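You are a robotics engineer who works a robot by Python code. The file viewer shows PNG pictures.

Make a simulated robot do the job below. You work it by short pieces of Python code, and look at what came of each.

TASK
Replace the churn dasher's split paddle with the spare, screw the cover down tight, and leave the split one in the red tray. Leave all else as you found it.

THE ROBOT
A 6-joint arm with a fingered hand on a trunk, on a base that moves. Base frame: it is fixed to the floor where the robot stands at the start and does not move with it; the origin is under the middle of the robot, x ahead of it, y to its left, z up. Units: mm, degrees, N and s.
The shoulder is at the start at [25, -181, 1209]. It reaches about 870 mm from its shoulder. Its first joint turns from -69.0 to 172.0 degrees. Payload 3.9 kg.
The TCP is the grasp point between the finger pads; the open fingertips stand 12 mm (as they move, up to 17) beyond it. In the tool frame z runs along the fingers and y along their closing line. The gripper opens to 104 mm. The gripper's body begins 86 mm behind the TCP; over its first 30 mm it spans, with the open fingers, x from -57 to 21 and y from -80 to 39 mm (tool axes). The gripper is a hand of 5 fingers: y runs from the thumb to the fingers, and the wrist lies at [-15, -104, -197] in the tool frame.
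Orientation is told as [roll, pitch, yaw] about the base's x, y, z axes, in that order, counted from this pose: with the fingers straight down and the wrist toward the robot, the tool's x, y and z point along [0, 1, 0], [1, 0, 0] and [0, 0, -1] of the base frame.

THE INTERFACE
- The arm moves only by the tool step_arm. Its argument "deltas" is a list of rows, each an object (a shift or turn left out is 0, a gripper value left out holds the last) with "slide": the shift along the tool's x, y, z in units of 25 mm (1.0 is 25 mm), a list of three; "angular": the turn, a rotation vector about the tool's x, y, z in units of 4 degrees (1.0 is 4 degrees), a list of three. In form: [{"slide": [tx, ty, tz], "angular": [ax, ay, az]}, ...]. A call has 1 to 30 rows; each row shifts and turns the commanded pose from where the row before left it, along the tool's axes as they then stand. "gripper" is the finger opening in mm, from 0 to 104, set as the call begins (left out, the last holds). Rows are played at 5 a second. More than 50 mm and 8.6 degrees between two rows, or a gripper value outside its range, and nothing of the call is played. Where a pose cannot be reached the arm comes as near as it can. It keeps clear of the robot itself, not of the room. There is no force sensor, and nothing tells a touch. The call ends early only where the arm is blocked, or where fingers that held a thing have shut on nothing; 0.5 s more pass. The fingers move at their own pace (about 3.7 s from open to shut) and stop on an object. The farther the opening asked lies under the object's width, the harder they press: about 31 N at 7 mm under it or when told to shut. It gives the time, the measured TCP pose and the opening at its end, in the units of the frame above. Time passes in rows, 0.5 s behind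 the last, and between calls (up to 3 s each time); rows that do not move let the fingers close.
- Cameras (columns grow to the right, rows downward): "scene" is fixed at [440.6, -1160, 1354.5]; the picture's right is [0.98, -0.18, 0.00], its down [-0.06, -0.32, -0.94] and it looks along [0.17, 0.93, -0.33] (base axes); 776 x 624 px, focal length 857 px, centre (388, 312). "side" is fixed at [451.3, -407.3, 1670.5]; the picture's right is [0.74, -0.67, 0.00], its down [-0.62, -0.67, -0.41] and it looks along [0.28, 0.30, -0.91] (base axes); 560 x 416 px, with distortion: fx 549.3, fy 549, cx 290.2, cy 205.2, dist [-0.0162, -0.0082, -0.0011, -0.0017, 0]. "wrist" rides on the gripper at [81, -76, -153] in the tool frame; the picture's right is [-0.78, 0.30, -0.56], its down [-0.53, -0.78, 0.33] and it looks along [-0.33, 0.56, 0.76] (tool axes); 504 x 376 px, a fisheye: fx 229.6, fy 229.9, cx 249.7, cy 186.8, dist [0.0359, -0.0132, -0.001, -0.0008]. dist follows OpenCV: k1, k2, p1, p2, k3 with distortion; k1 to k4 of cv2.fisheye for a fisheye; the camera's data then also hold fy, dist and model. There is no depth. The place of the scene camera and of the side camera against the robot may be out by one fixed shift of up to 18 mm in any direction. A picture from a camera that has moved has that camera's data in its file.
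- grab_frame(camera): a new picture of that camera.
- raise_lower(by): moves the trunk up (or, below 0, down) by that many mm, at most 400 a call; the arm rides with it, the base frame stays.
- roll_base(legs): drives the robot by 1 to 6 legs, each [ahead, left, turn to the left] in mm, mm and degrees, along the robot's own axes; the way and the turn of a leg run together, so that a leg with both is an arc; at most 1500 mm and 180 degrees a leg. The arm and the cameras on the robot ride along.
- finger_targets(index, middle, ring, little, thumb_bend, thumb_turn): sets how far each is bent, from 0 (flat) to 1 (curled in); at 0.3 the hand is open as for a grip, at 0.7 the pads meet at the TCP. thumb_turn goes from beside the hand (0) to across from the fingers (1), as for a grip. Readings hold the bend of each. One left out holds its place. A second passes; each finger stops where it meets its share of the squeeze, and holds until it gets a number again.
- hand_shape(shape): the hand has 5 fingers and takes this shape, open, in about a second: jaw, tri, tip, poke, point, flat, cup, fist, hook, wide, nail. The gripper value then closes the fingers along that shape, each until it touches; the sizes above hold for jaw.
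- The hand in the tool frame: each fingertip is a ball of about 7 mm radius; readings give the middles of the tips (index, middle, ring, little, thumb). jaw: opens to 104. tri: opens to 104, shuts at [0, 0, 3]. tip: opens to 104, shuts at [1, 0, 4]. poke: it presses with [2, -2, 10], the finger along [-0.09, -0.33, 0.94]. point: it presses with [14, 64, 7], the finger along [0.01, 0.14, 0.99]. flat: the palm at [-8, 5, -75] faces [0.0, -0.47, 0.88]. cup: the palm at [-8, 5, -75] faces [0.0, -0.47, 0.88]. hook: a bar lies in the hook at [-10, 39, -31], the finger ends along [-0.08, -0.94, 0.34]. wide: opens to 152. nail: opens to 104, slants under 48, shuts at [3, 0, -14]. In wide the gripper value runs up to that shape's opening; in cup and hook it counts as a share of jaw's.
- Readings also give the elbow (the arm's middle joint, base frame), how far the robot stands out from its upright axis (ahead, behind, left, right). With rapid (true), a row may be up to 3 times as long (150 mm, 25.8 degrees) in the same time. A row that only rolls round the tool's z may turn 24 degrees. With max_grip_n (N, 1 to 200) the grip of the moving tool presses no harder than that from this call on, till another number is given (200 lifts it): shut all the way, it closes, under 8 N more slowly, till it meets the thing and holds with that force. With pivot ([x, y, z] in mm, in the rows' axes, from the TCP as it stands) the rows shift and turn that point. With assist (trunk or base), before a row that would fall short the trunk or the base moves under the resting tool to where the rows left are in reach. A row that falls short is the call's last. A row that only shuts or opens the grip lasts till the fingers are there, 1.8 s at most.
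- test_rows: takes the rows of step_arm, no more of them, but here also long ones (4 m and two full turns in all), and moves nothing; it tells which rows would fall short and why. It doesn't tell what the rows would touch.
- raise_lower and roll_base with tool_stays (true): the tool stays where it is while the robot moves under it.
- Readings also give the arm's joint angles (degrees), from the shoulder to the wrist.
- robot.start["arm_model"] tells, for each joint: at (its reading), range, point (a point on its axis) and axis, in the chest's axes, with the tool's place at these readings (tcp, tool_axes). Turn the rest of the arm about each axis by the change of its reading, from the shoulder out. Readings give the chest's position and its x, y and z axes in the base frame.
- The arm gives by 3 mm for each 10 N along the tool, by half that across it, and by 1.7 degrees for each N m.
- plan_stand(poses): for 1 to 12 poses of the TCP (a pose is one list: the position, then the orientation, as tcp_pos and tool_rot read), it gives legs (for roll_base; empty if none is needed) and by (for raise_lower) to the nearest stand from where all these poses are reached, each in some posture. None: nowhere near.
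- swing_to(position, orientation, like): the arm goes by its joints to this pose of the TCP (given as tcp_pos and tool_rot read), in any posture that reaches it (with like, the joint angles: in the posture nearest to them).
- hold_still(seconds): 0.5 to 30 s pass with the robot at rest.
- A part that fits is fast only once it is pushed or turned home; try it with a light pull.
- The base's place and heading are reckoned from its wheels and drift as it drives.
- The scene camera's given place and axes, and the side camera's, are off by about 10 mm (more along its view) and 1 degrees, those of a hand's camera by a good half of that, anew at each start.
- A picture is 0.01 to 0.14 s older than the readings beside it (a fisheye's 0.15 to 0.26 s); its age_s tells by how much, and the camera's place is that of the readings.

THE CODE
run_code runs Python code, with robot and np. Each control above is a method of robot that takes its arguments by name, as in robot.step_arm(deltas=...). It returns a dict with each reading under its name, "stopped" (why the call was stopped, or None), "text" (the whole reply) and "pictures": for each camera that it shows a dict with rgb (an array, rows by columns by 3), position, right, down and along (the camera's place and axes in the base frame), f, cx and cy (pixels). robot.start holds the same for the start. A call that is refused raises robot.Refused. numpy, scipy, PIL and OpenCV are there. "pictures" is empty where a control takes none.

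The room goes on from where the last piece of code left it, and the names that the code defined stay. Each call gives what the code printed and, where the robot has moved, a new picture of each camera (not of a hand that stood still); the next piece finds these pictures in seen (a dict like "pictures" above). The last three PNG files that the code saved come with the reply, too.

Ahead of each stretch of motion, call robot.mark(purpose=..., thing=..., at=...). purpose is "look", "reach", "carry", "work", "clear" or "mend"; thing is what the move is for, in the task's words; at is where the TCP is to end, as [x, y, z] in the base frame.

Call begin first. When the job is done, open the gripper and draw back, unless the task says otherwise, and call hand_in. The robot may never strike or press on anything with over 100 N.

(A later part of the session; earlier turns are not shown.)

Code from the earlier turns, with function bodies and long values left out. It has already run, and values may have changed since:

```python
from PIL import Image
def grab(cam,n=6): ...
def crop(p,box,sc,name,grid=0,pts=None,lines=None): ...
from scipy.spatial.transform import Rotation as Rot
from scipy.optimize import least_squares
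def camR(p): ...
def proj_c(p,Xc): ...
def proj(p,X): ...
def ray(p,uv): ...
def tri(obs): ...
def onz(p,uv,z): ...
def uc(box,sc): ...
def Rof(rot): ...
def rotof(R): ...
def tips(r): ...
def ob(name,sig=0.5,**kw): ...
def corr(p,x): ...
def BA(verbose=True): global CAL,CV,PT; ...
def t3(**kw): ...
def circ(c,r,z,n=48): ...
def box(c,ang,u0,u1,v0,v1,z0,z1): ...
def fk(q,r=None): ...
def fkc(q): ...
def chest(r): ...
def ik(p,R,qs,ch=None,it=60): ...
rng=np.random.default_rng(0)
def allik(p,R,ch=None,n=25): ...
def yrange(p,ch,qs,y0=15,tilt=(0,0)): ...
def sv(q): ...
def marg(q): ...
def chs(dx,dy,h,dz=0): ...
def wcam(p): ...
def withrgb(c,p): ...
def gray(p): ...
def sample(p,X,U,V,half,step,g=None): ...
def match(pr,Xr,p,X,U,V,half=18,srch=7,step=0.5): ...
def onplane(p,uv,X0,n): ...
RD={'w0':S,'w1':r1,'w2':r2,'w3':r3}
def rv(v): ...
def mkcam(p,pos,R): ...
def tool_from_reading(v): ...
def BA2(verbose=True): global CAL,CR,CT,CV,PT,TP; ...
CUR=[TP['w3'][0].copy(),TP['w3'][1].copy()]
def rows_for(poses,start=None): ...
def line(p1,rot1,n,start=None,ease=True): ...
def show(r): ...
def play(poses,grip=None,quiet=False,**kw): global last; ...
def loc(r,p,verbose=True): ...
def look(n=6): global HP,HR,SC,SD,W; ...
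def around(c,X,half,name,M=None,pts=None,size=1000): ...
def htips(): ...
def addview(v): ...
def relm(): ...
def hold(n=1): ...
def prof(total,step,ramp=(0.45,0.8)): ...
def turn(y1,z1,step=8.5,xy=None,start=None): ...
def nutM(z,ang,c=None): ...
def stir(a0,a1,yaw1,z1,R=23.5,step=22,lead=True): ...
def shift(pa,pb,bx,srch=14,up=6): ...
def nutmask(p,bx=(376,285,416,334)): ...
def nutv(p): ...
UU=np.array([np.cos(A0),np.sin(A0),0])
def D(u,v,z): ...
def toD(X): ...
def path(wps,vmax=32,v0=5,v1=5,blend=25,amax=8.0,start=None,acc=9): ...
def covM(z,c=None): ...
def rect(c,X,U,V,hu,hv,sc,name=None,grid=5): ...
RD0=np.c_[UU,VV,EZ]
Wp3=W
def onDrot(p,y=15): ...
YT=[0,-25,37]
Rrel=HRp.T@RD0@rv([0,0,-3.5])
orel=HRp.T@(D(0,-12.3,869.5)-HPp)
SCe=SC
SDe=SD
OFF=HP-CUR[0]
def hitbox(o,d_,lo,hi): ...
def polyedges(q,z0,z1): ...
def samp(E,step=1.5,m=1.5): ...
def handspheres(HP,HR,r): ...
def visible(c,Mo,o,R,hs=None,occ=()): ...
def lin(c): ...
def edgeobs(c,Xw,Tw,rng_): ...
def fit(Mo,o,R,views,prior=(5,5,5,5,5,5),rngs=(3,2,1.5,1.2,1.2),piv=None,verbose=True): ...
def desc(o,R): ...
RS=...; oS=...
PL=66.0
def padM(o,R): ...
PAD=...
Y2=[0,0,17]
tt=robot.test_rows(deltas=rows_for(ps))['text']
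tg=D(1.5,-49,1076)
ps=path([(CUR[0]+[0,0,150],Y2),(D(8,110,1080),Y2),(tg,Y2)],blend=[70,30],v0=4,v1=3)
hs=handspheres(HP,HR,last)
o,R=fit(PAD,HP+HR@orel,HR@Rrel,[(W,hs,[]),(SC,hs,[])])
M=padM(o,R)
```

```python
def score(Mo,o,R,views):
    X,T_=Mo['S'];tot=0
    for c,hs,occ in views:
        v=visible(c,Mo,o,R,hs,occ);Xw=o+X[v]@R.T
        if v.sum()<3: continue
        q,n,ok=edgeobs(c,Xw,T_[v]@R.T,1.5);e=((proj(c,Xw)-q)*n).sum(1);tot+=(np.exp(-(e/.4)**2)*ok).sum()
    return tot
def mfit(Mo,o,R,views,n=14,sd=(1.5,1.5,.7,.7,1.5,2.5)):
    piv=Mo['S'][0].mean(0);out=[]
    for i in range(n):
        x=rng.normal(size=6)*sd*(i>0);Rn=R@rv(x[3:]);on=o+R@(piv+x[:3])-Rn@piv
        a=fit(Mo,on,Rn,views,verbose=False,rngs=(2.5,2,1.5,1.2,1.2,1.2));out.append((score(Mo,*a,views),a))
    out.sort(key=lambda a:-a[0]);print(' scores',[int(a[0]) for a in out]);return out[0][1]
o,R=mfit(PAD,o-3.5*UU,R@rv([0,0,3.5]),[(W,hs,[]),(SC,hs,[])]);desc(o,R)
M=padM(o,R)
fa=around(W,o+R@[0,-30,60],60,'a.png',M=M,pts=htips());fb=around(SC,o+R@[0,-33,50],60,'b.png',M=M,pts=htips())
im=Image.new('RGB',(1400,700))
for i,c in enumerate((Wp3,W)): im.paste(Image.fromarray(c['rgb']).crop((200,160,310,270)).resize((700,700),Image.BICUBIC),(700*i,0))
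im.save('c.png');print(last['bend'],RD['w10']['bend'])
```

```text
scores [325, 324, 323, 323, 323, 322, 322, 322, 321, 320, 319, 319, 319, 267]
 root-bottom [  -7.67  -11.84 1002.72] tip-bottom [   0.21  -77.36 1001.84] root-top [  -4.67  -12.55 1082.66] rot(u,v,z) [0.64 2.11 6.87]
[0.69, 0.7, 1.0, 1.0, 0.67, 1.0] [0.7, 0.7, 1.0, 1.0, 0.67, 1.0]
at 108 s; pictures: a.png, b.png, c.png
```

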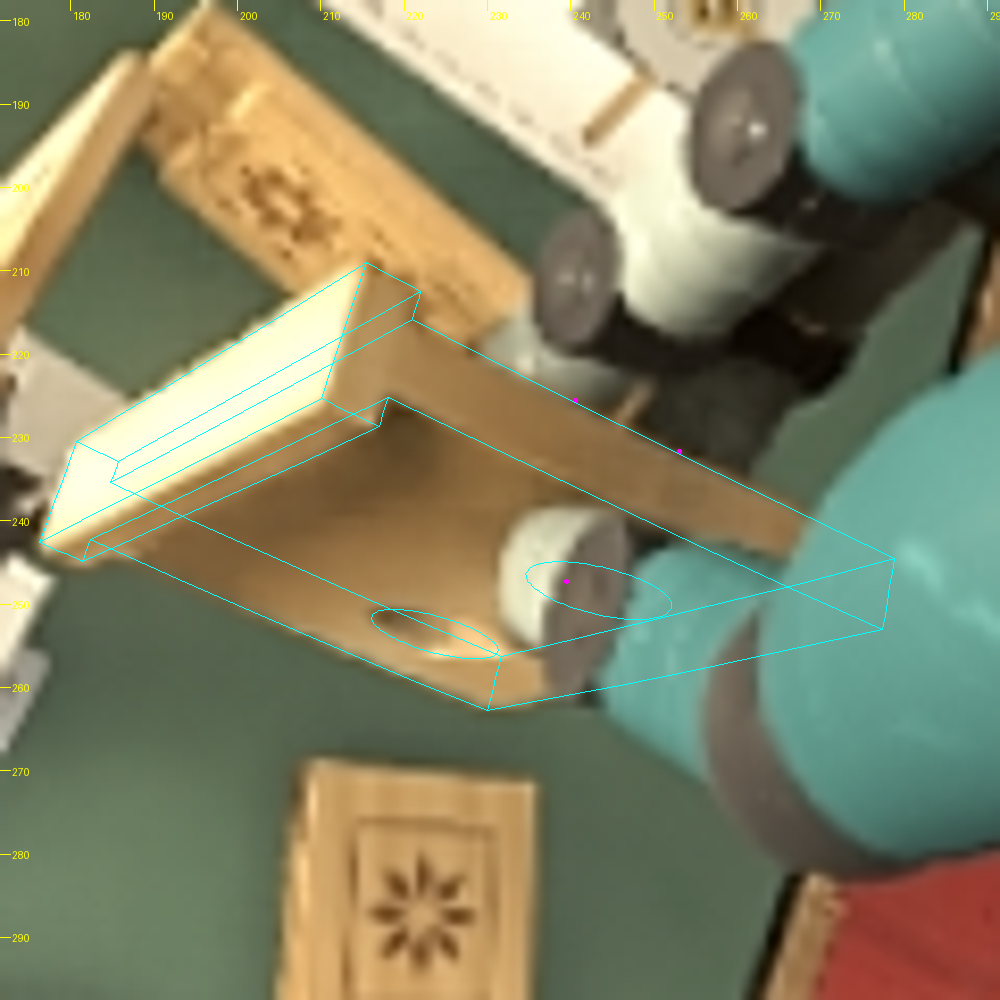

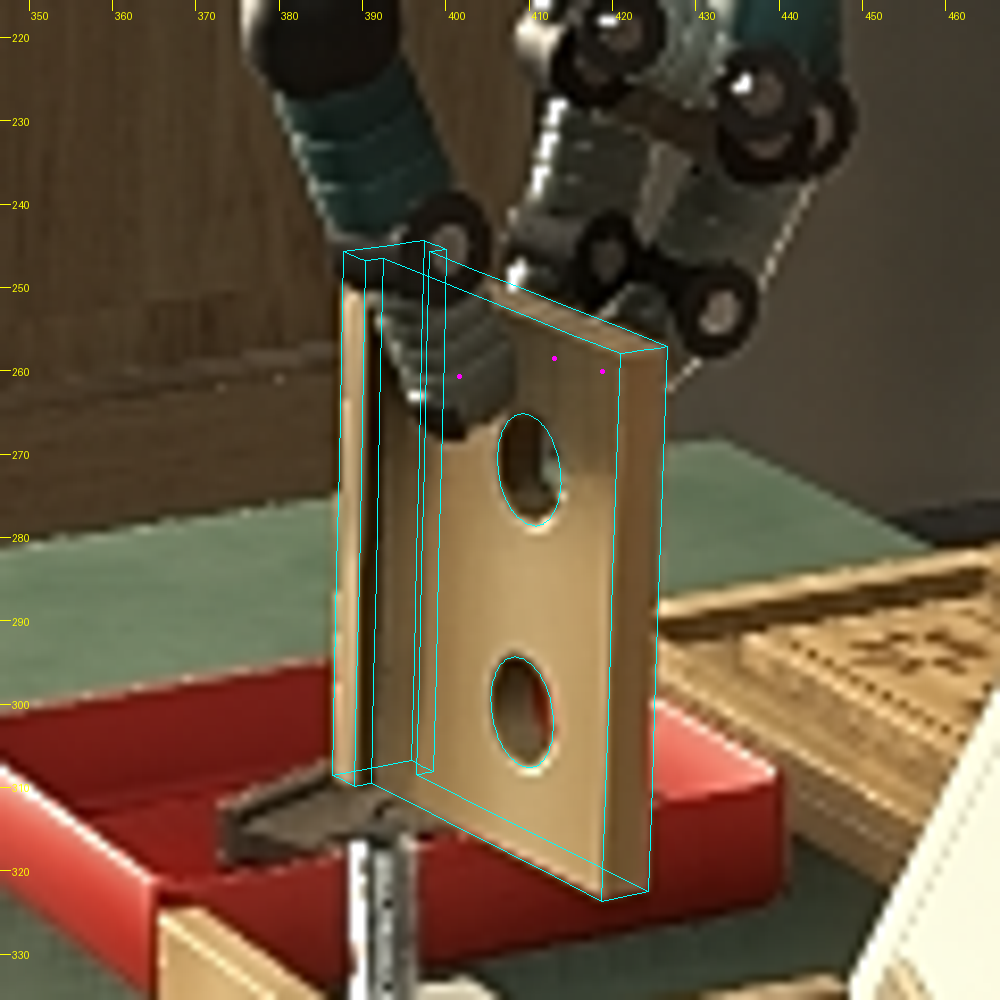

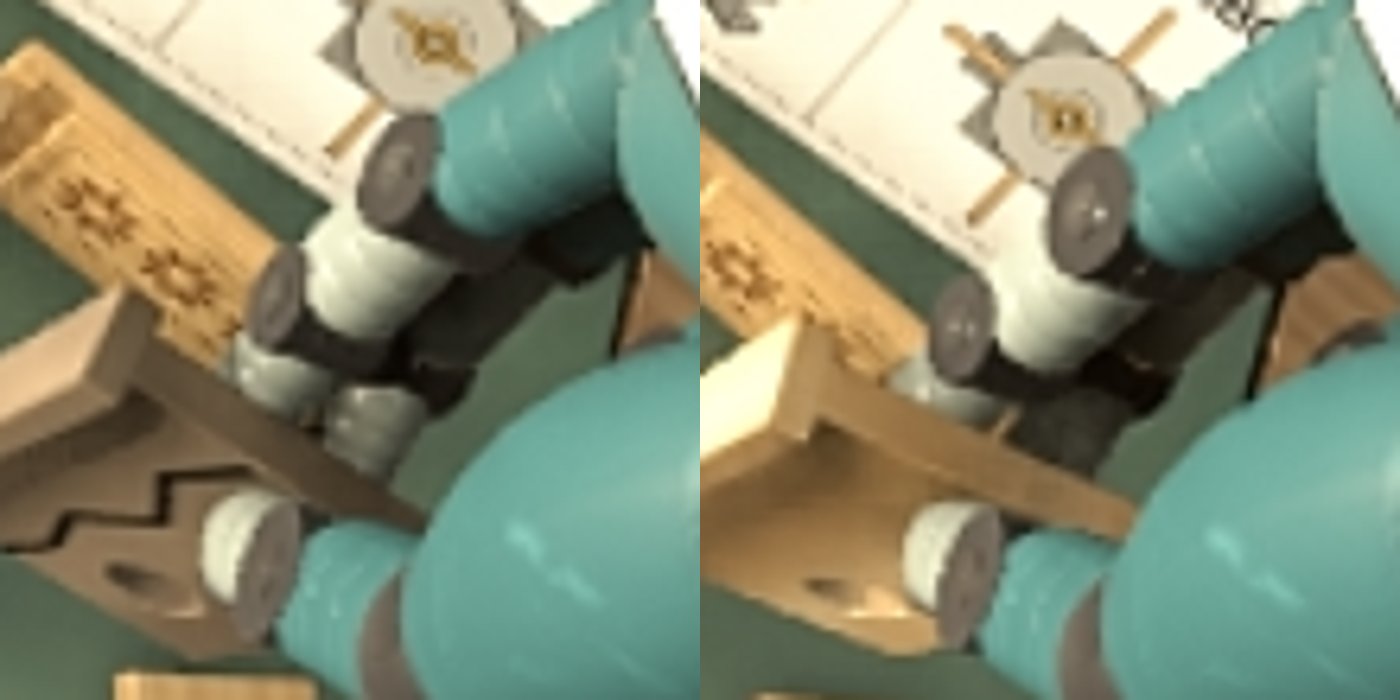

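```python
HH=26.8
def hubE():
    E=[]
    for k in range(4):
        Z=rv([0,0,90*k])
        segs=[((-HH,-HH),(-4.6,-HH)),((4.6,-HH),(HH,-HH))]
        if k==0: segs+=[((-4.5,-HH),(-4.5,-19.2)),((4.5,-HH),(4.5,-19.2)),((-7.6,-19.2),(-7.6,-11.9)),((7.6,-19.2),(7.6,-11.9)),((-7.6,-11.9),(7.6,-11.9))]
        E+=[(Z@[*a,0],Z@[*b,0]) for a,b in segs]+[(Z@[HH,HH,0],Z@[HH,HH,-35])]
        if k==0: E+=[((x,-HH,0),(x,-HH,-35)) for x in(-4.5,4.5)]
    return E
HUB=dict(S=samp(hubE(),1.0,1.0),B=[([-HH,-11.9,-80],[HH,HH,0]),([-HH,-HH,-80],[-7.6,HH,0]),([7.6,-HH,-80],[HH,HH,0]),([-HH,-HH,-80],[-4.5,-19.2,0]),([4.5,-HH,-80],[HH,-19.2,0]),
   ([-80,-5,-80],[80,5,-.1]),([-5,0,-80],[5,80,-.1]),([-6,-6,0],[6,6,39])])
def hubM(o,R): return [o+np.linspace(np.array(a,float),np.array(b,float),5)@R.T for a,b in hubE()]
oH,RH=fit(HUB,D(0,0,950),RD0,[(SDe,None,[]),(SCe,None,[]),(W,hs,[(o,R,[-8,-67,-1],[8,1,81])])],rngs=(2,1.5,1.2,1.2));print(toD(oH),Rot.from_matrix(RD0.T@RH).as_rotvec(degrees=True))
RH=RD0@rv([0,0,Rot.from_matrix(RD0.T@RH).as_rotvec(degrees=True)[2]])
def align(c,hs=None,occ=()):
    c=dict(c);X,T_=HUB['S'];tot=np.zeros(2)
    for rg in(2,1.5,1.2,1.2):
        v=visible(c,HUB,oH,RH,hs,occ);Xw=oH+X[v]@RH.T;q,n,ok=edgeobs(c,Xw,T_[v]@RH.T,rg);u=proj(c,Xw)
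        d_=least_squares(lambda d_:((u+d_-q)*n).sum(1)[ok]/.3,[0,0],loss='cauchy').x;c['cx']+=d_[0];c['cy']+=d_[1];tot+=d_
    print(' align',tot,ok.sum());return c
def target(o,R,ot,Rt_):
    dR=Rt_@R.T;return CUR[0]+(ot+dR@(HP-o)-HP),dR@CUR[1]
ROOT=lambda z:np.r_[(oH+RH@[0,-12.55,0])[:2],z]
def measure(n=6):
    global o,R,Wa,Sa,hs,orel,Rrel
    look();hs=handspheres(HP,HR,last);o=HP+HR@orel;R=HR@Rrel
    oc=[(o,R,[-8,-7,-1],[8,1,81]),(o,R,[-5,-67,-1],[5,1,81])]
    Wa=align(W,hs,oc);Sa=align(SC,hs,oc)
    hocc=[(oH,RH,[-28,-28,-80],[28,28,0.5]),(oH,RH,[-6,-6,0],[6,6,39])]
    o,R=mfit(PAD,o,R,[(Wa,hs,hocc),(Sa,hs,hocc)],n=n);desc(o,R);print(' root error',(o-ROOT(oH[2]))@RH,'in-hand shift',HR.T@(o-HP)-orel)
    orel=HR.T@(o-HP);Rrel=HR.T@R
    M=padM(o,R)+hubM(oH,RH)
    around(Wa,oH+RH@[0,-25,10],40,'a.png',M=M);around(Sa,oH+RH@[0,-30,15],45,'b.png',M=M)
    im=Image.new('RGB',(1400,700))
    for i,(c,h) in enumerate(((Wa,25),(Sa,22))):
        u=proj(c,oH+RH@[0,-18,0])[0].round().astype(int);im.paste(Image.fromarray(c['rgb']).crop((u[0]-h,u[1]-h,u[0]+h,u[1]+h)).resize((700,700),Image.BICUBIC),(700*i,0))
    im.save('c.png')
orel=HR.T@(o-HP);Rrel=HR.T@R
p_,R_=target(o,R,ROOT(957),RH)
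robot.mark(purpose='carry',thing="spare paddle into the slot",at=p_.round(1).tolist())
ps=path([(p_+[0,0,18],R_),(p_,R_)],vmax=12,v0=4,v1=2,blend=6)
play(ps+[ps[-1]]*2)
measure()
```

```text
fit n [378, 350, 274] median px 0.18
[  0.02   0.19 950.13] [-0.28 -0.46 -0.74]
{'stopped': None, 't': 109.6, 'tcp_pos': [640.4, -214.9, 1031.4], 'tool_rot': [-0.9, -2.0, 9.2], 'finger_gap': 0.8, 'joint angles': [15.4, 50.8, 0.0, 96.2, 45.7, -70.6, 8.4]} 
 tips [[3.6, 6.2, 3.6], [-8.4, 5.6, 3.1], [-0.3, -12.3, 3.7]] 
 cmd [ 640.78 -214.3  1030.91] [-0.58 -2.13  9.4 ]
 seen pose [ 640.6  -213.98 1031.54] [-0.68 -2.01  9.51] n 24 rms 0.07
 align [-0.1  0.3] 188
 align [0.05 0.07] 232
 scores [351, 349, 232, 215, 174, 170]
 root-bottom [  3.77 -18.67 955.69] tip-bottom [ -7.72 -83.54 959.59] root-top [   4.89  -14.06 1035.55] rot(u,v,z) [ -3.36   0.51 -10.04]
 root error [ 3.99 -6.26  5.55] in-hand shift [-3.5   5.18  2.2 ]
at 110 s; pictures: scene, wrist, side, a.png, b.png, c.png
```

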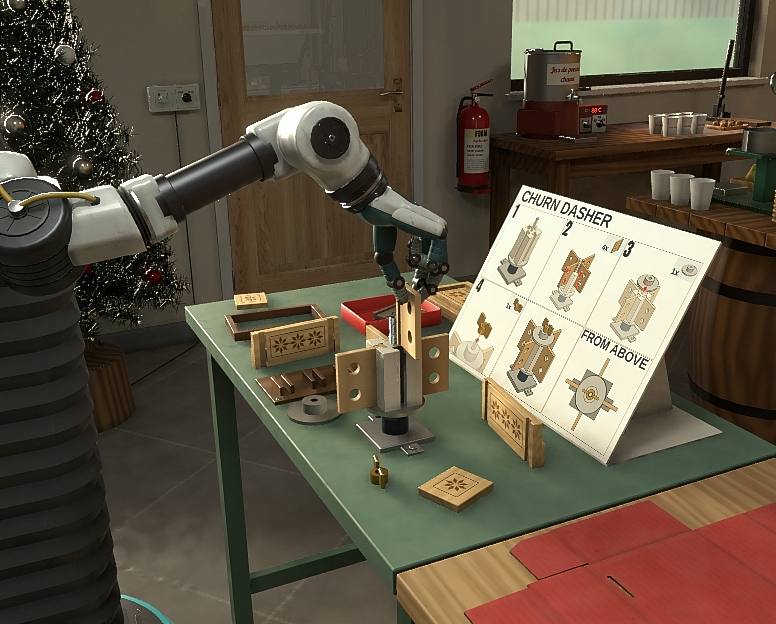

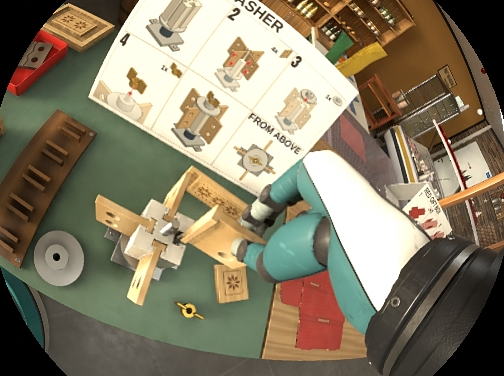

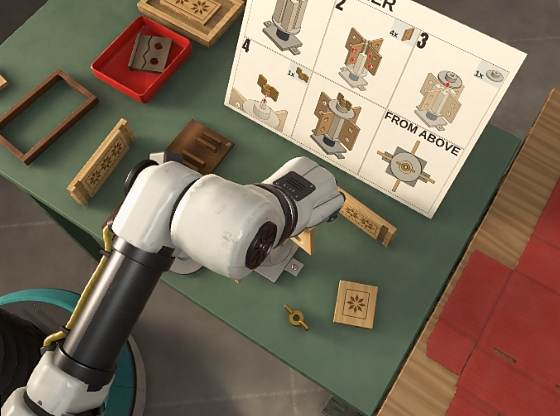

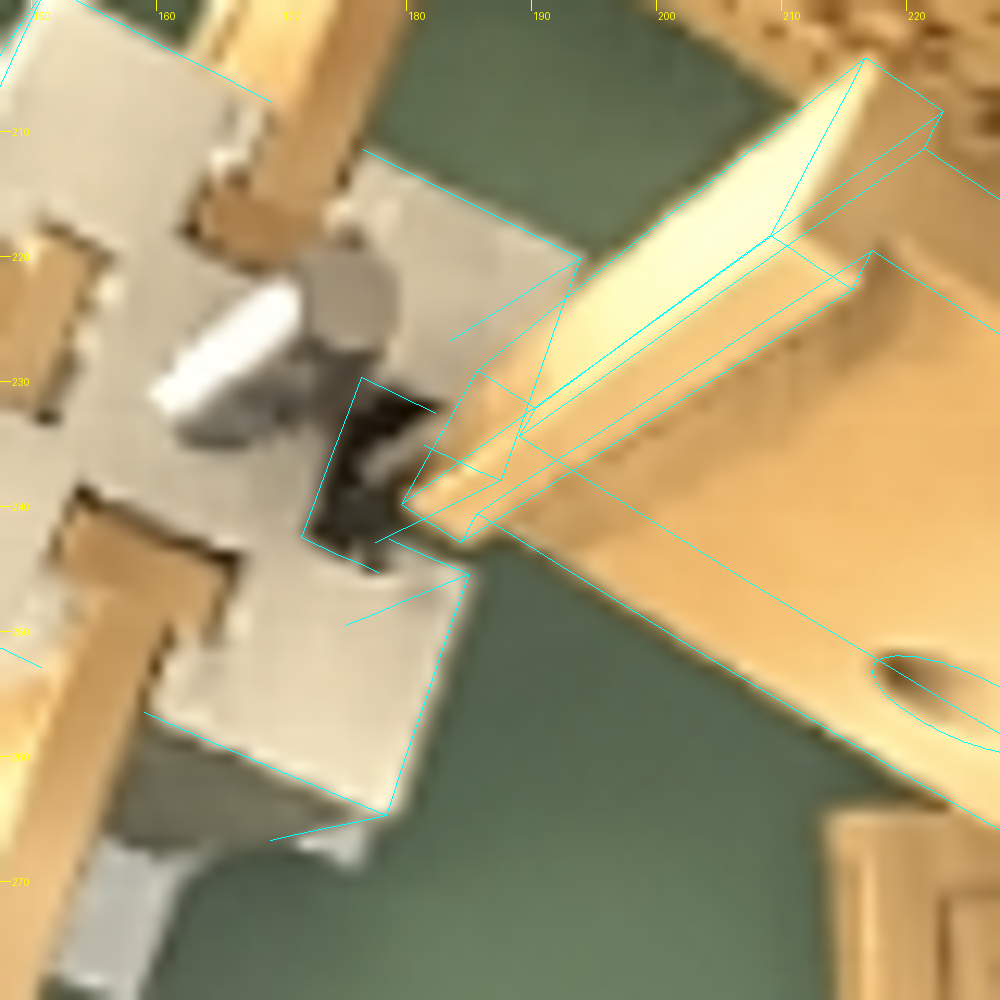

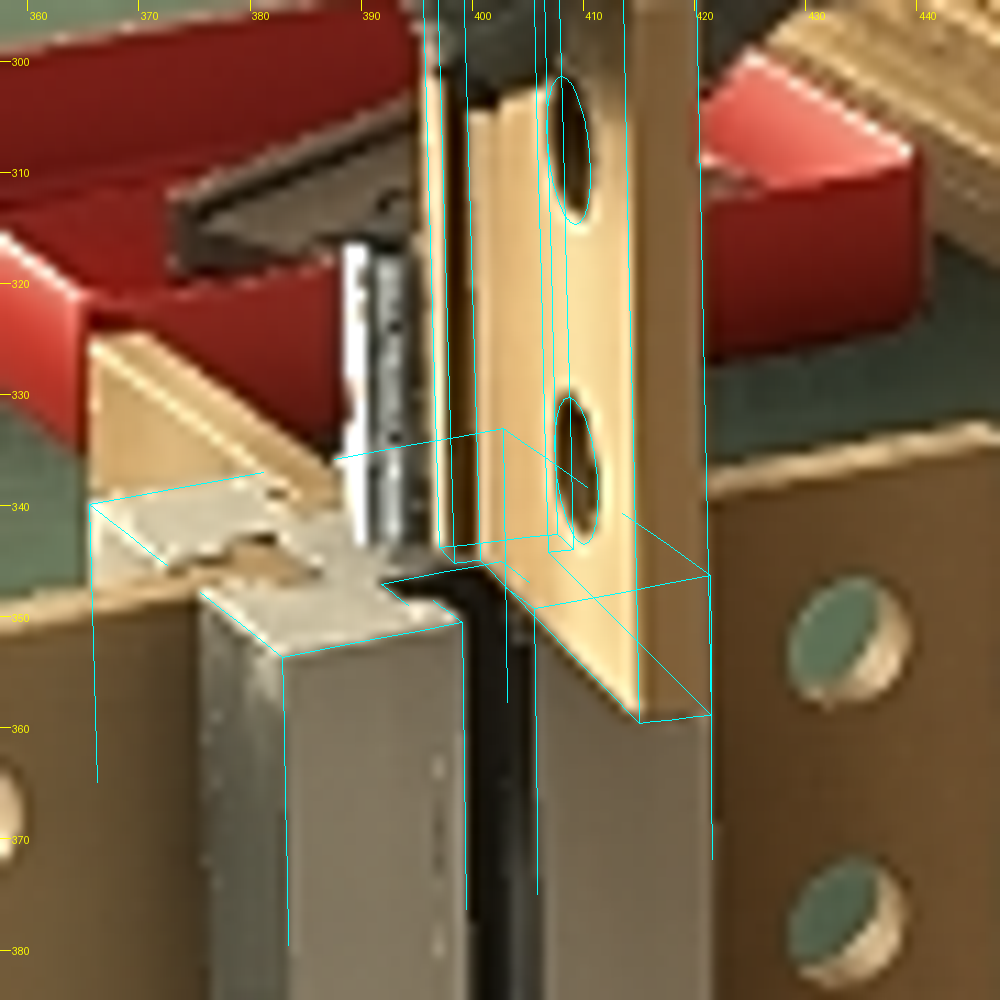

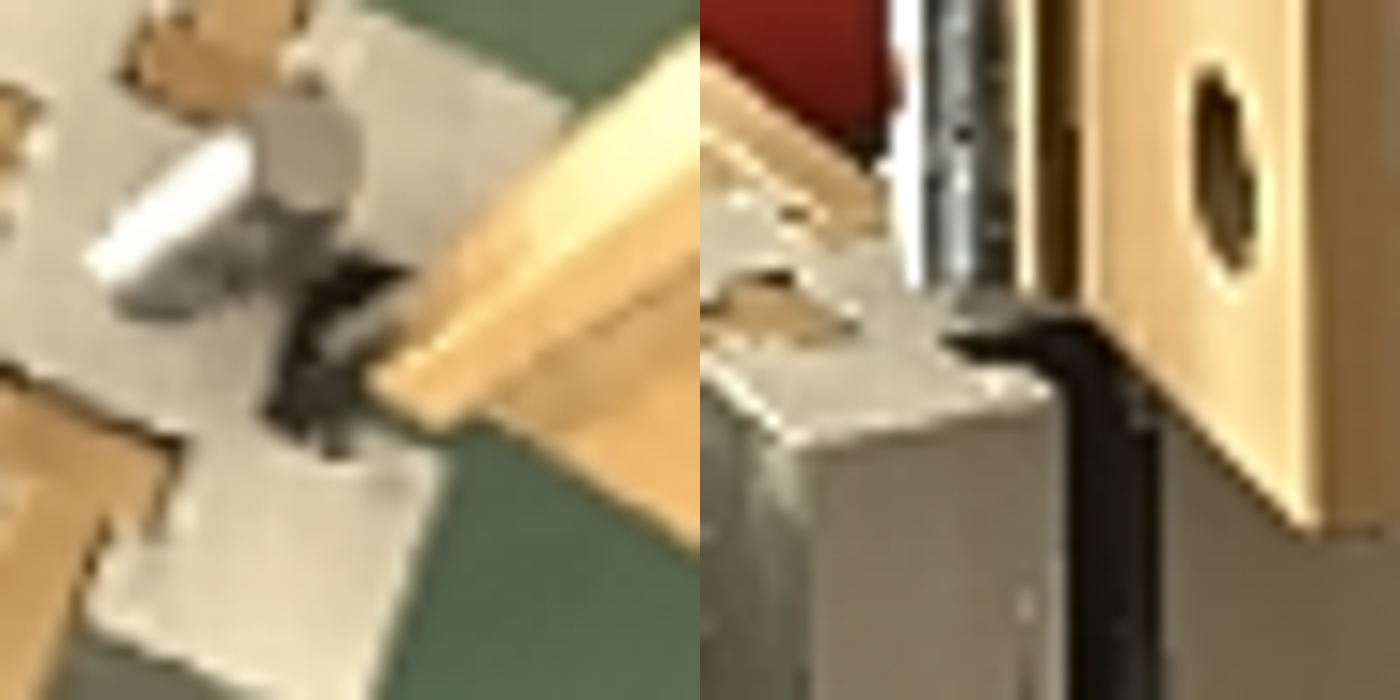

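```python
for i in range(2):
    last=robot.hold_still(seconds=0.6);show(last);print(last['bend']);measure(10)
around(SC,HP,40,'a.png',pts=htips());around(W,HP,40,'b.png',pts=htips())
```

```text
{'stopped': None, 't': 110.2, 'tcp_pos': [640.5, -214.8, 1031.6], 'tool_rot': [-0.8, -2.0, 9.4], 'finger_gap': 0.8, 'joint angles': [15.4, 50.8, 0.0, 96.2, 45.7, -70.6, 8.4]} 
 tips [[3.6, 5.6, 4.2], [-8.4, 5.6, 3.1], [-0.9, -11.8, 2.8]] 
 cmd [ 640.78 -214.3  1030.91] [-0.58 -2.13  9.4 ]
[0.7, 0.71, 1.0, 1.0, 0.67, 1.0]
 seen pose [ 640.8  -214.08 1031.68] [-0.66 -2.02  9.4 ] n 24 rms 0.08
 align [0.03 0.25] 203
 align [0.05 0.05] 230
 scores [312, 312, 312, 309, 309, 308, 305, 303, 251, 166]
 root-bottom [  2.94 -18.39 956.35] tip-bottom [ -6.75 -83.59 959.72] root-top [   3.93  -14.41 1036.24] rot(u,v,z) [-2.9   0.5  -8.46]
 root error [ 3.15 -5.99  6.21] in-hand shift [ 0.3  -1.09 -0.55]
{'stopped': None, 't': 110.8, 'tcp_pos': [640.5, -214.8, 1031.7], 'tool_rot': [-0.8, -2.0, 9.4], 'finger_gap': 0.8, 'joint angles': [15.4, 50.8, 0.0, 96.2, 45.7, -70.6, 8.4]} 
 tips [[3.6, 5.6, 4.2], [-8.4, 5.6, 3.1], [-0.9, -11.8, 2.8]] 
 cmd [ 640.78 -214.3  1030.91] [-0.58 -2.13  9.4 ]
[0.7, 0.71, 1.0, 1.0, 0.67, 1.0]
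 seen pose [ 640.83 -214.08 1031.8 ] [-0.66 -2.03  9.41] n 24 rms 0.07
 align [0.09 0.36] 215
 align [0.02 0.1 ] 234
 scores [330, 329, 328, 326, 326, 325, 277, 274, 180, 175]
 root-bottom [  2.32 -18.61 956.64] tip-bottom [ -5.09 -84.11 959.88] root-top [   2.27  -14.65 1036.54] rot(u,v,z) [-2.83 -0.2  -6.45]
 root error [ 2.54 -6.22  6.51] in-hand shift [-0.28 -0.62 -0.19]
at 111 s; pictures: scene, wrist, side, c.png, a.png, b.png
```

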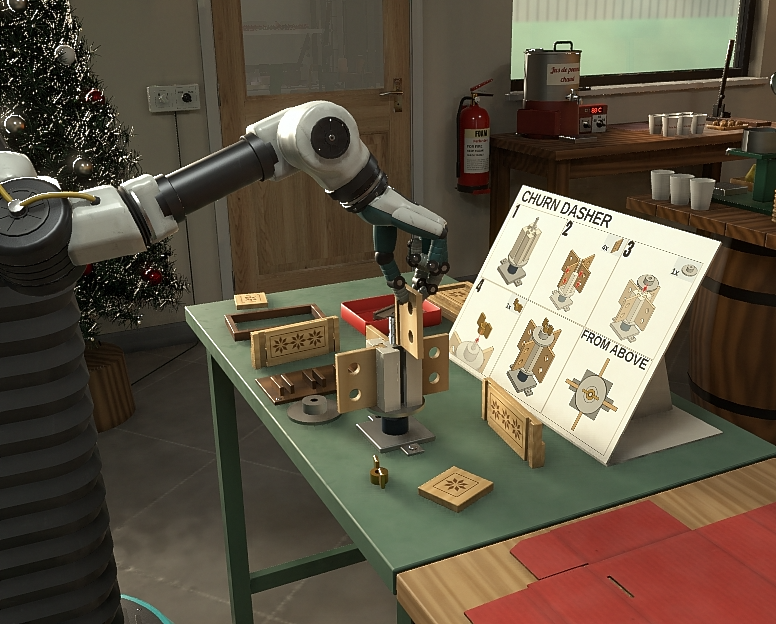

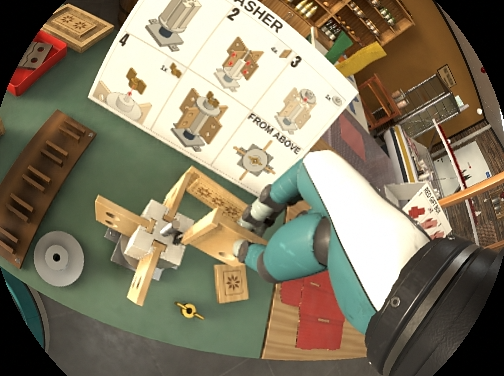

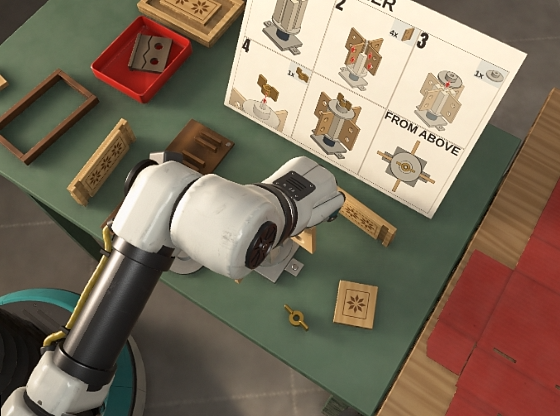

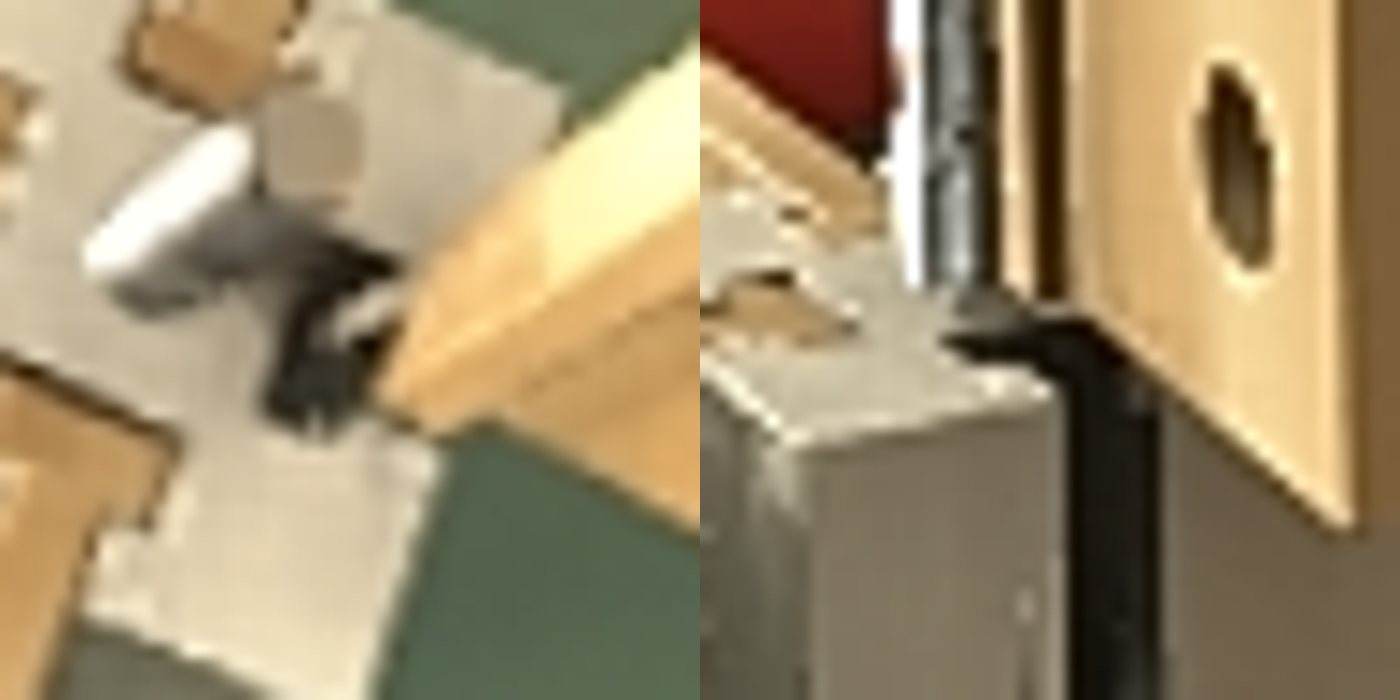

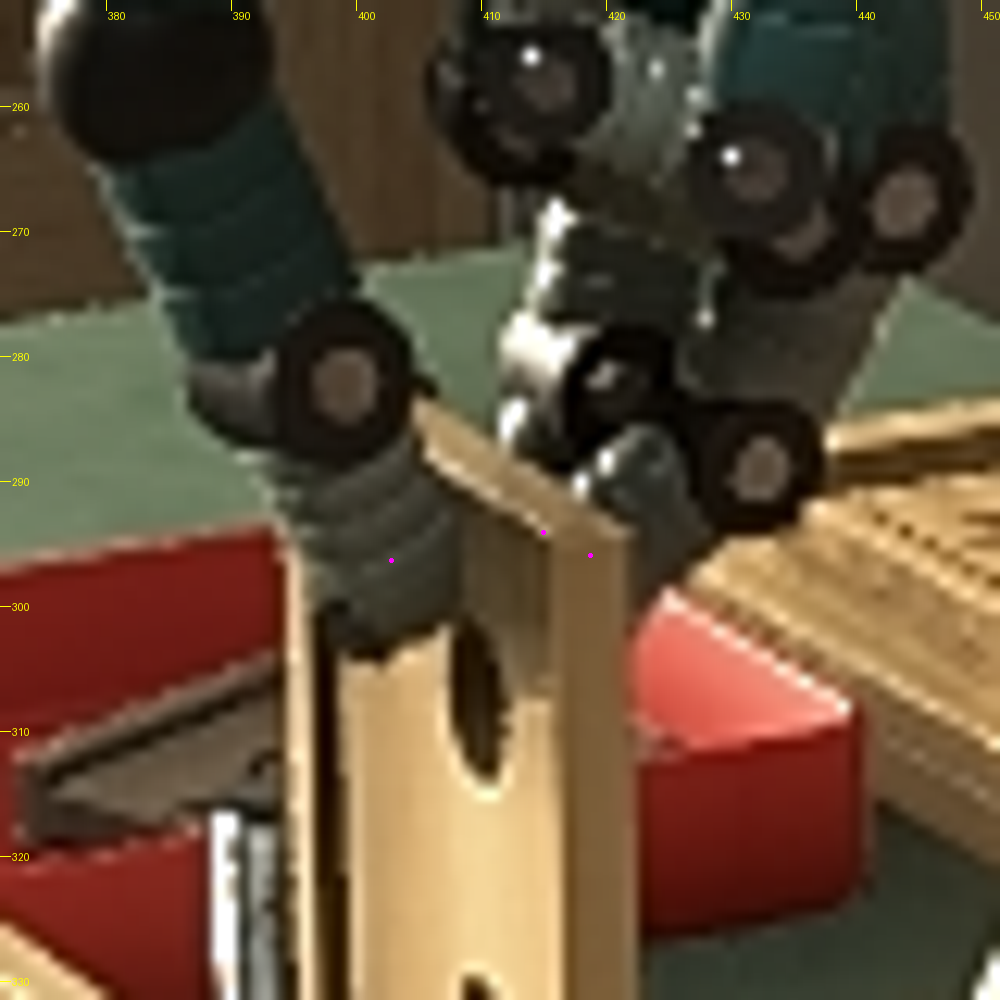

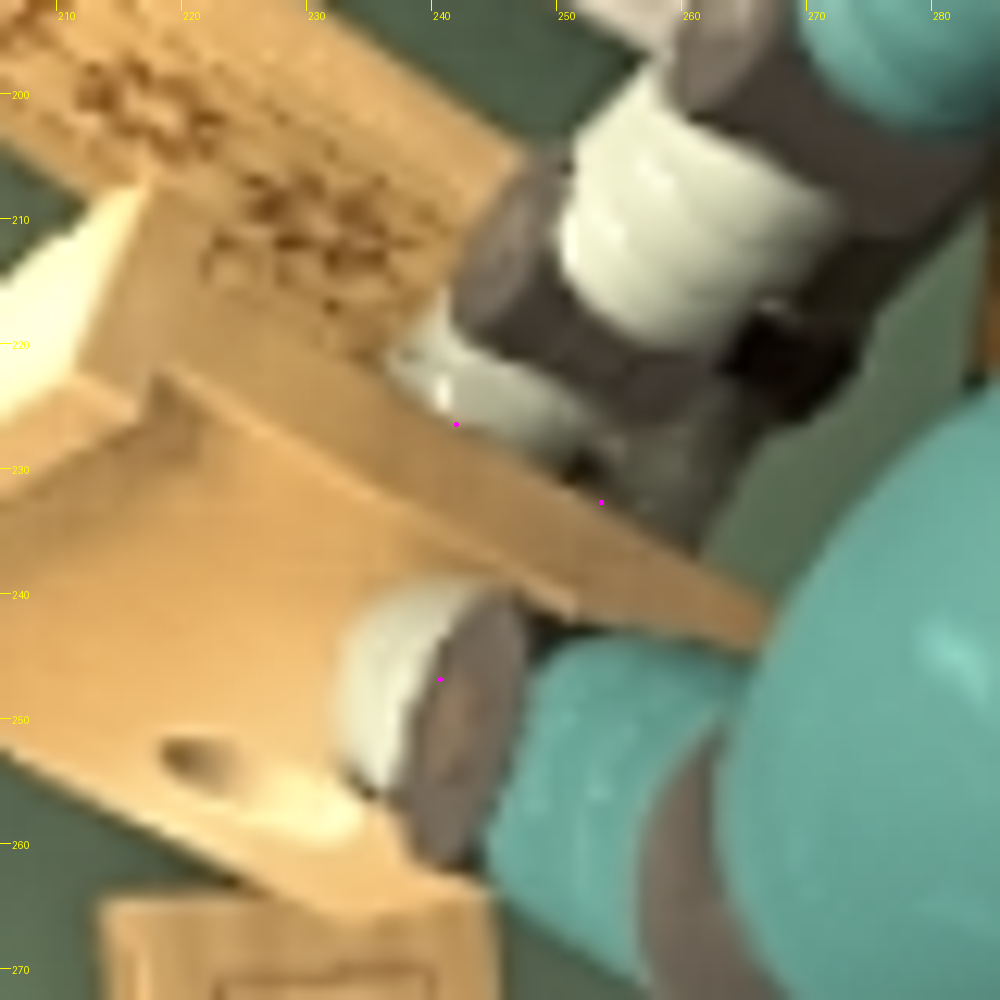

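```python
for i in range(3):
    last=robot.hold_still(seconds=0.9);print(last['finger_gap'],[last['fingertips'][k] for k in(0,1,4)],last['bend']);measure(10)
```

```text
0.8 [[3.6, 5.6, 4.2], [-7.9, 5.2, 3.0], [-2.3, -12.1, 3.0]] [0.7, 0.7, 1.0, 1.0, 0.67, 1.0]
 seen pose [ 640.79 -214.13 1031.81] [-0.66 -2.02  9.41] n 24 rms 0.07
 align [0.05 0.36] 209
 align [0.04 0.05] 236
 scores [329, 328, 326, 321, 318, 269, 268, 266, 184, 184]
 root-bottom [  0.47 -18.79 956.64] tip-bottom [ -3.   -84.62 959.83] root-top [  -0.06  -14.89 1036.55] rot(u,v,z) [-2.79 -0.45 -3.  ]
 root error [ 0.69 -6.42  6.51] in-hand shift [-0.31 -1.78 -0.05]
0.8 [[3.6, 5.6, 4.2], [-7.9, 5.2, 3.0], [-2.3, -12.1, 3.0]] [0.7, 0.7, 1.0, 1.0, 0.67, 1.0]
 seen pose [ 640.79 -214.12 1031.83] [-0.66 -2.02  9.41] n 24 rms 0.08
 align [0.03 0.31] 196
 align [0.04 0.08] 230
 scores [327, 327, 326, 325, 325, 325, 325, 260, 258, 214]
 root-bottom [  0.29 -18.75 956.79] tip-bottom [ -2.86 -84.6  959.85] root-top [  -0.3  -15.  1036.7] rot(u,v,z) [-2.67 -0.49 -2.73]
 root error [ 0.51 -6.38  6.66] in-hand shift [ 0.01 -0.18 -0.13]
0.3 [[10.5, 4.0, 3.5], [-10.5, 7.3, 5.0], [-4.8, -10.8, 1.8]] [0.7, 0.69, 1.0, 1.0, 0.67, 1.0]
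 seen pose [ 640.82 -214.07 1031.79] [-0.66 -2.03  9.41] n 24 rms 0.08
 align [0.09 0.33] 205
 align [0.05 0.09] 227
 scores [220, 174, 174, 158, 156, 156, 143, 142, 130, 97]
 root-bottom [ -2.33 -16.96 953.36] tip-bottom [  3.36 -82.59 957.38] root-top [  -0.08  -11.88 1033.17] rot(u,v,z) [-3.57  1.77  4.9 ]
 root error [-2.13 -4.63  3.23] in-hand shift [ 1.51 -2.94  3.26]
at 114 s; pictures: scene, wrist, side, a.png, b.png, c.png
```

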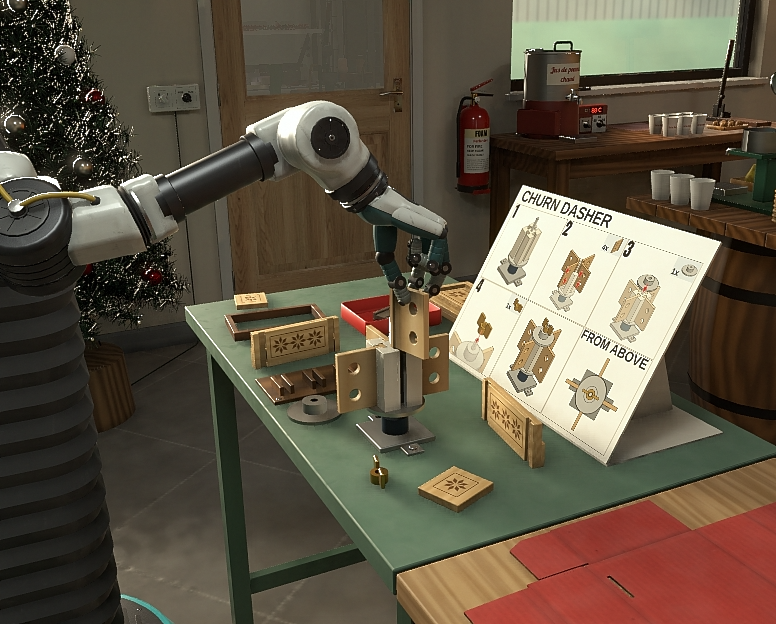

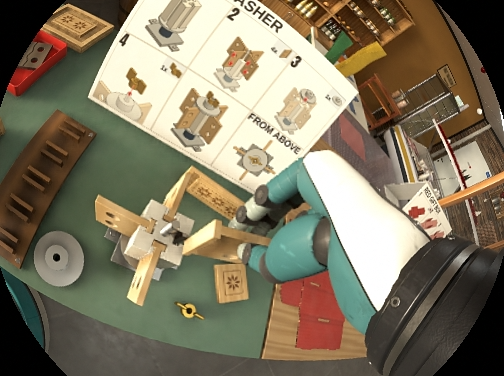

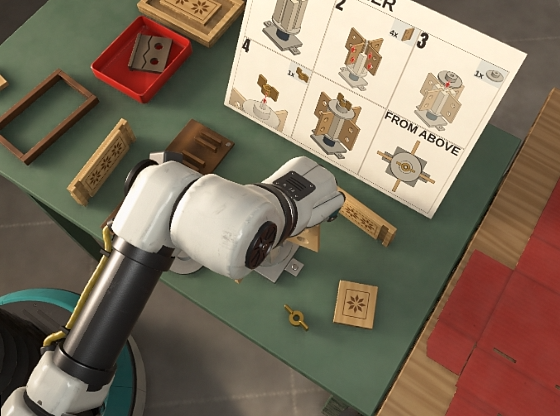

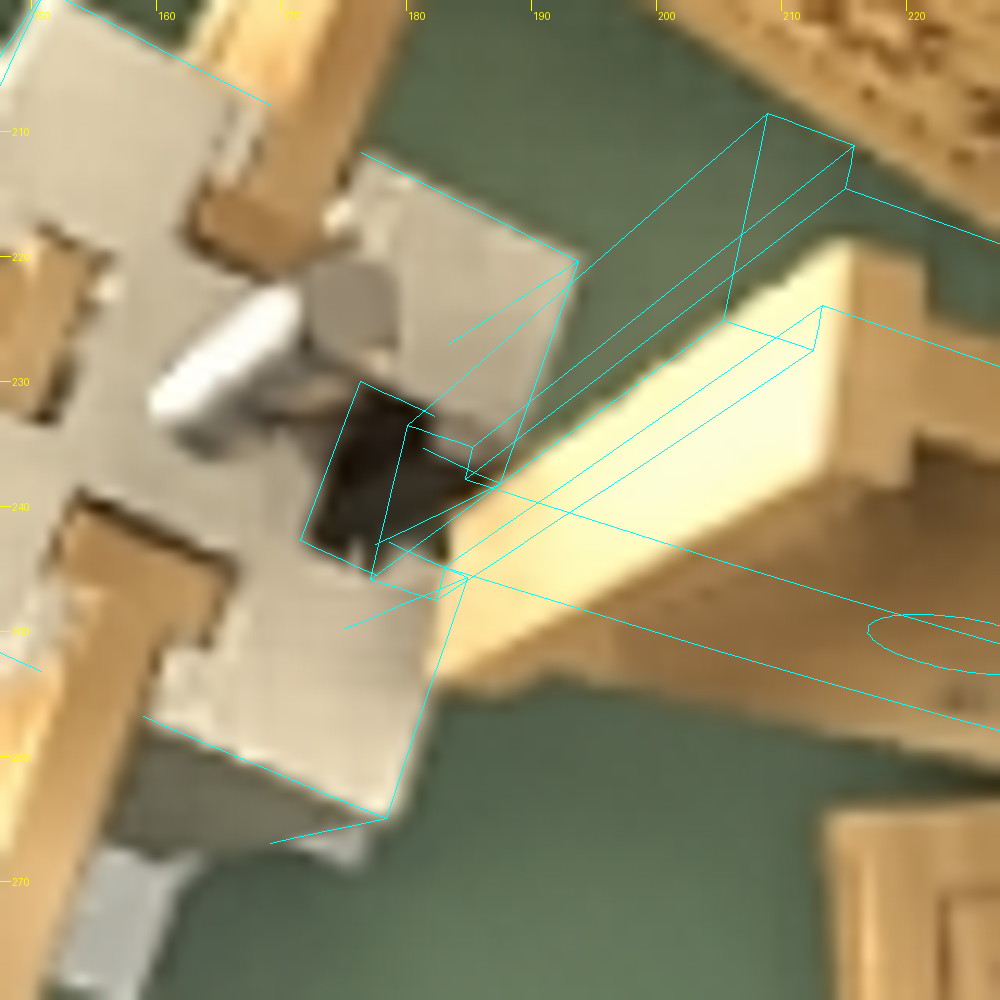

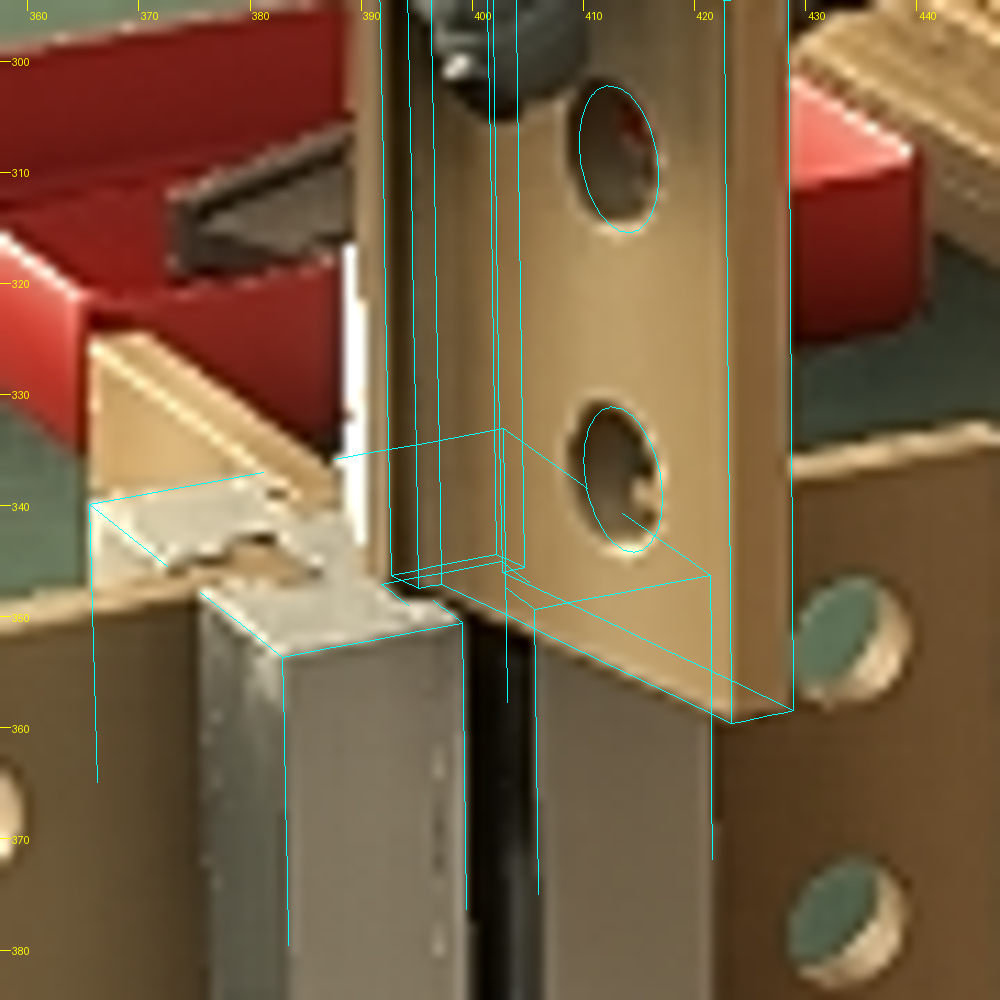

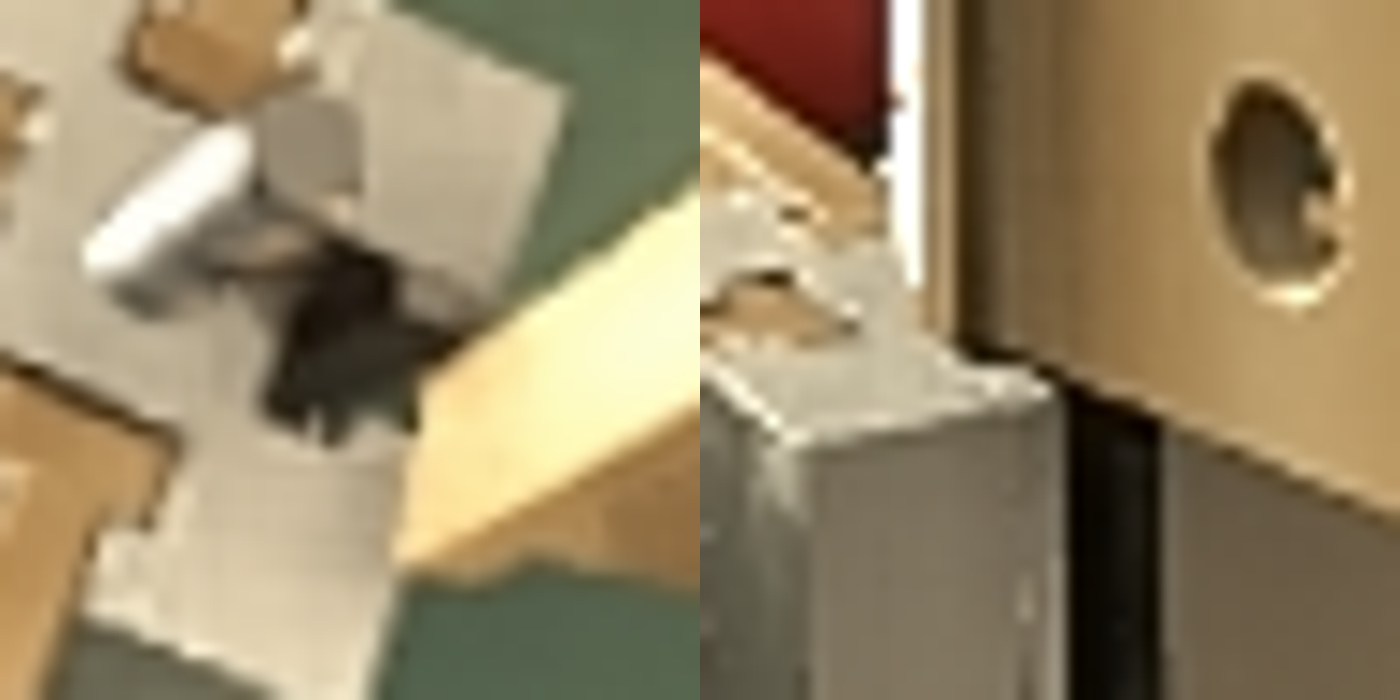

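```python
def refit(n=24,sd=(3,3,1,2,2,8)):
    global o,R,orel,Rrel
    look();hs=handspheres(HP,HR,last);hocc=[(oH,RH,[-28,-28,-80],[28,28,0.5])]
    best=[]
    piv=np.array([0,-35,70.])
    for i in range(n):
        x=rng.normal(size=6)*sd;R1=HR@Rrel;o1=HP+HR@orel;Rn=R1@rv(x[3:]);on=o1+R1@(piv+x[:3])-Rn@piv
        V=[(W,hs,hocc),(SC,hs,hocc)];a=fit(PAD,on,Rn,V,verbose=False,rngs=(5,4,3,2.5,2,1.5,1.2,1.2),prior=(8,)*6);best.append((score(PAD,*a,V),a))
    best.sort(key=lambda a:-a[0]);print([int(b[0]) for b in best[:8]]);o,R=best[0][1];orel=HR.T@(o-HP);Rrel=HR.T@R
play(hold(4),max_grip_n=8);print(last['bend'])
refit();measure()
last=robot.hold_still(seconds=0.9);print(last['finger_gap'],[last['fingertips'][k] for k in(0,1,4)],last['bend']);measure(10)
```

```text
{'stopped': None, 't': 114.5, 'tcp_pos': [640.5, -214.8, 1031.7], 'tool_rot': [-0.8, -2.0, 9.4], 'finger_gap': 1.9, 'joint angles': [15.4, 50.8, 0.0, 96.2, 45.7, -70.6, 8.4]} 
 tips [[9.3, 5.5, 3.7], [-9.0, 7.0, 4.1], [-2.5, -12.3, 3.2]] 
 cmd [ 640.78 -214.3  1030.91] [-0.58 -2.13  9.4 ]
[0.7, 0.7, 1.0, 1.0, 0.67, 1.0]
 seen pose [ 640.79 -214.11 1031.82] [-0.66 -2.02  9.41] n 24 rms 0.07
[336, 332, 332, 285, 265, 265, 264, 229]
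 seen pose [ 640.79 -214.11 1031.81] [-0.66 -2.03  9.41] n 24 rms 0.07
 align [0.13 0.34] 223
 align [0.07 0.09] 220
 scores [347, 346, 346, 346, 344, 195]
 root-bottom [ -4.08 -21.5  955.89] tip-bottom [ -4.05 -87.34 960.48] root-top [  -0.9   -15.93 1035.63] rot(u,v,z) [-4.    2.28 -0.05]
 root error [-3.83 -9.19  5.75] in-hand shift [ 0.38  0.16 -0.37]
2.4 [[9.3, 5.8, 5.3], [-9.0, 7.0, 4.1], [-2.4, -12.1, 3.1]] [0.69, 0.7, 1.0, 1.0, 0.67, 1.0]
 seen pose [ 640.8  -214.12 1031.82] [-0.66 -2.03  9.41] n 24 rms 0.08
 align [0.07 0.36] 203
 align [0.05 0.08] 224
 scores [344, 341, 341, 340, 337, 239, 232, 215, 207, 127]
 root-bottom [ -0.41 -23.02 954.87] tip-bottom [ -4.68 -88.55 961.55] root-top [   1.02  -15.   1034.45] rot(u,v,z) [-5.79  0.83 -3.76]
 root error [ -0.13 -10.67   4.74] in-hand shift [-1.14  3.76  1.18]
at 115 s; pictures: scene, wrist, side, a.png, b.png, c.png
```

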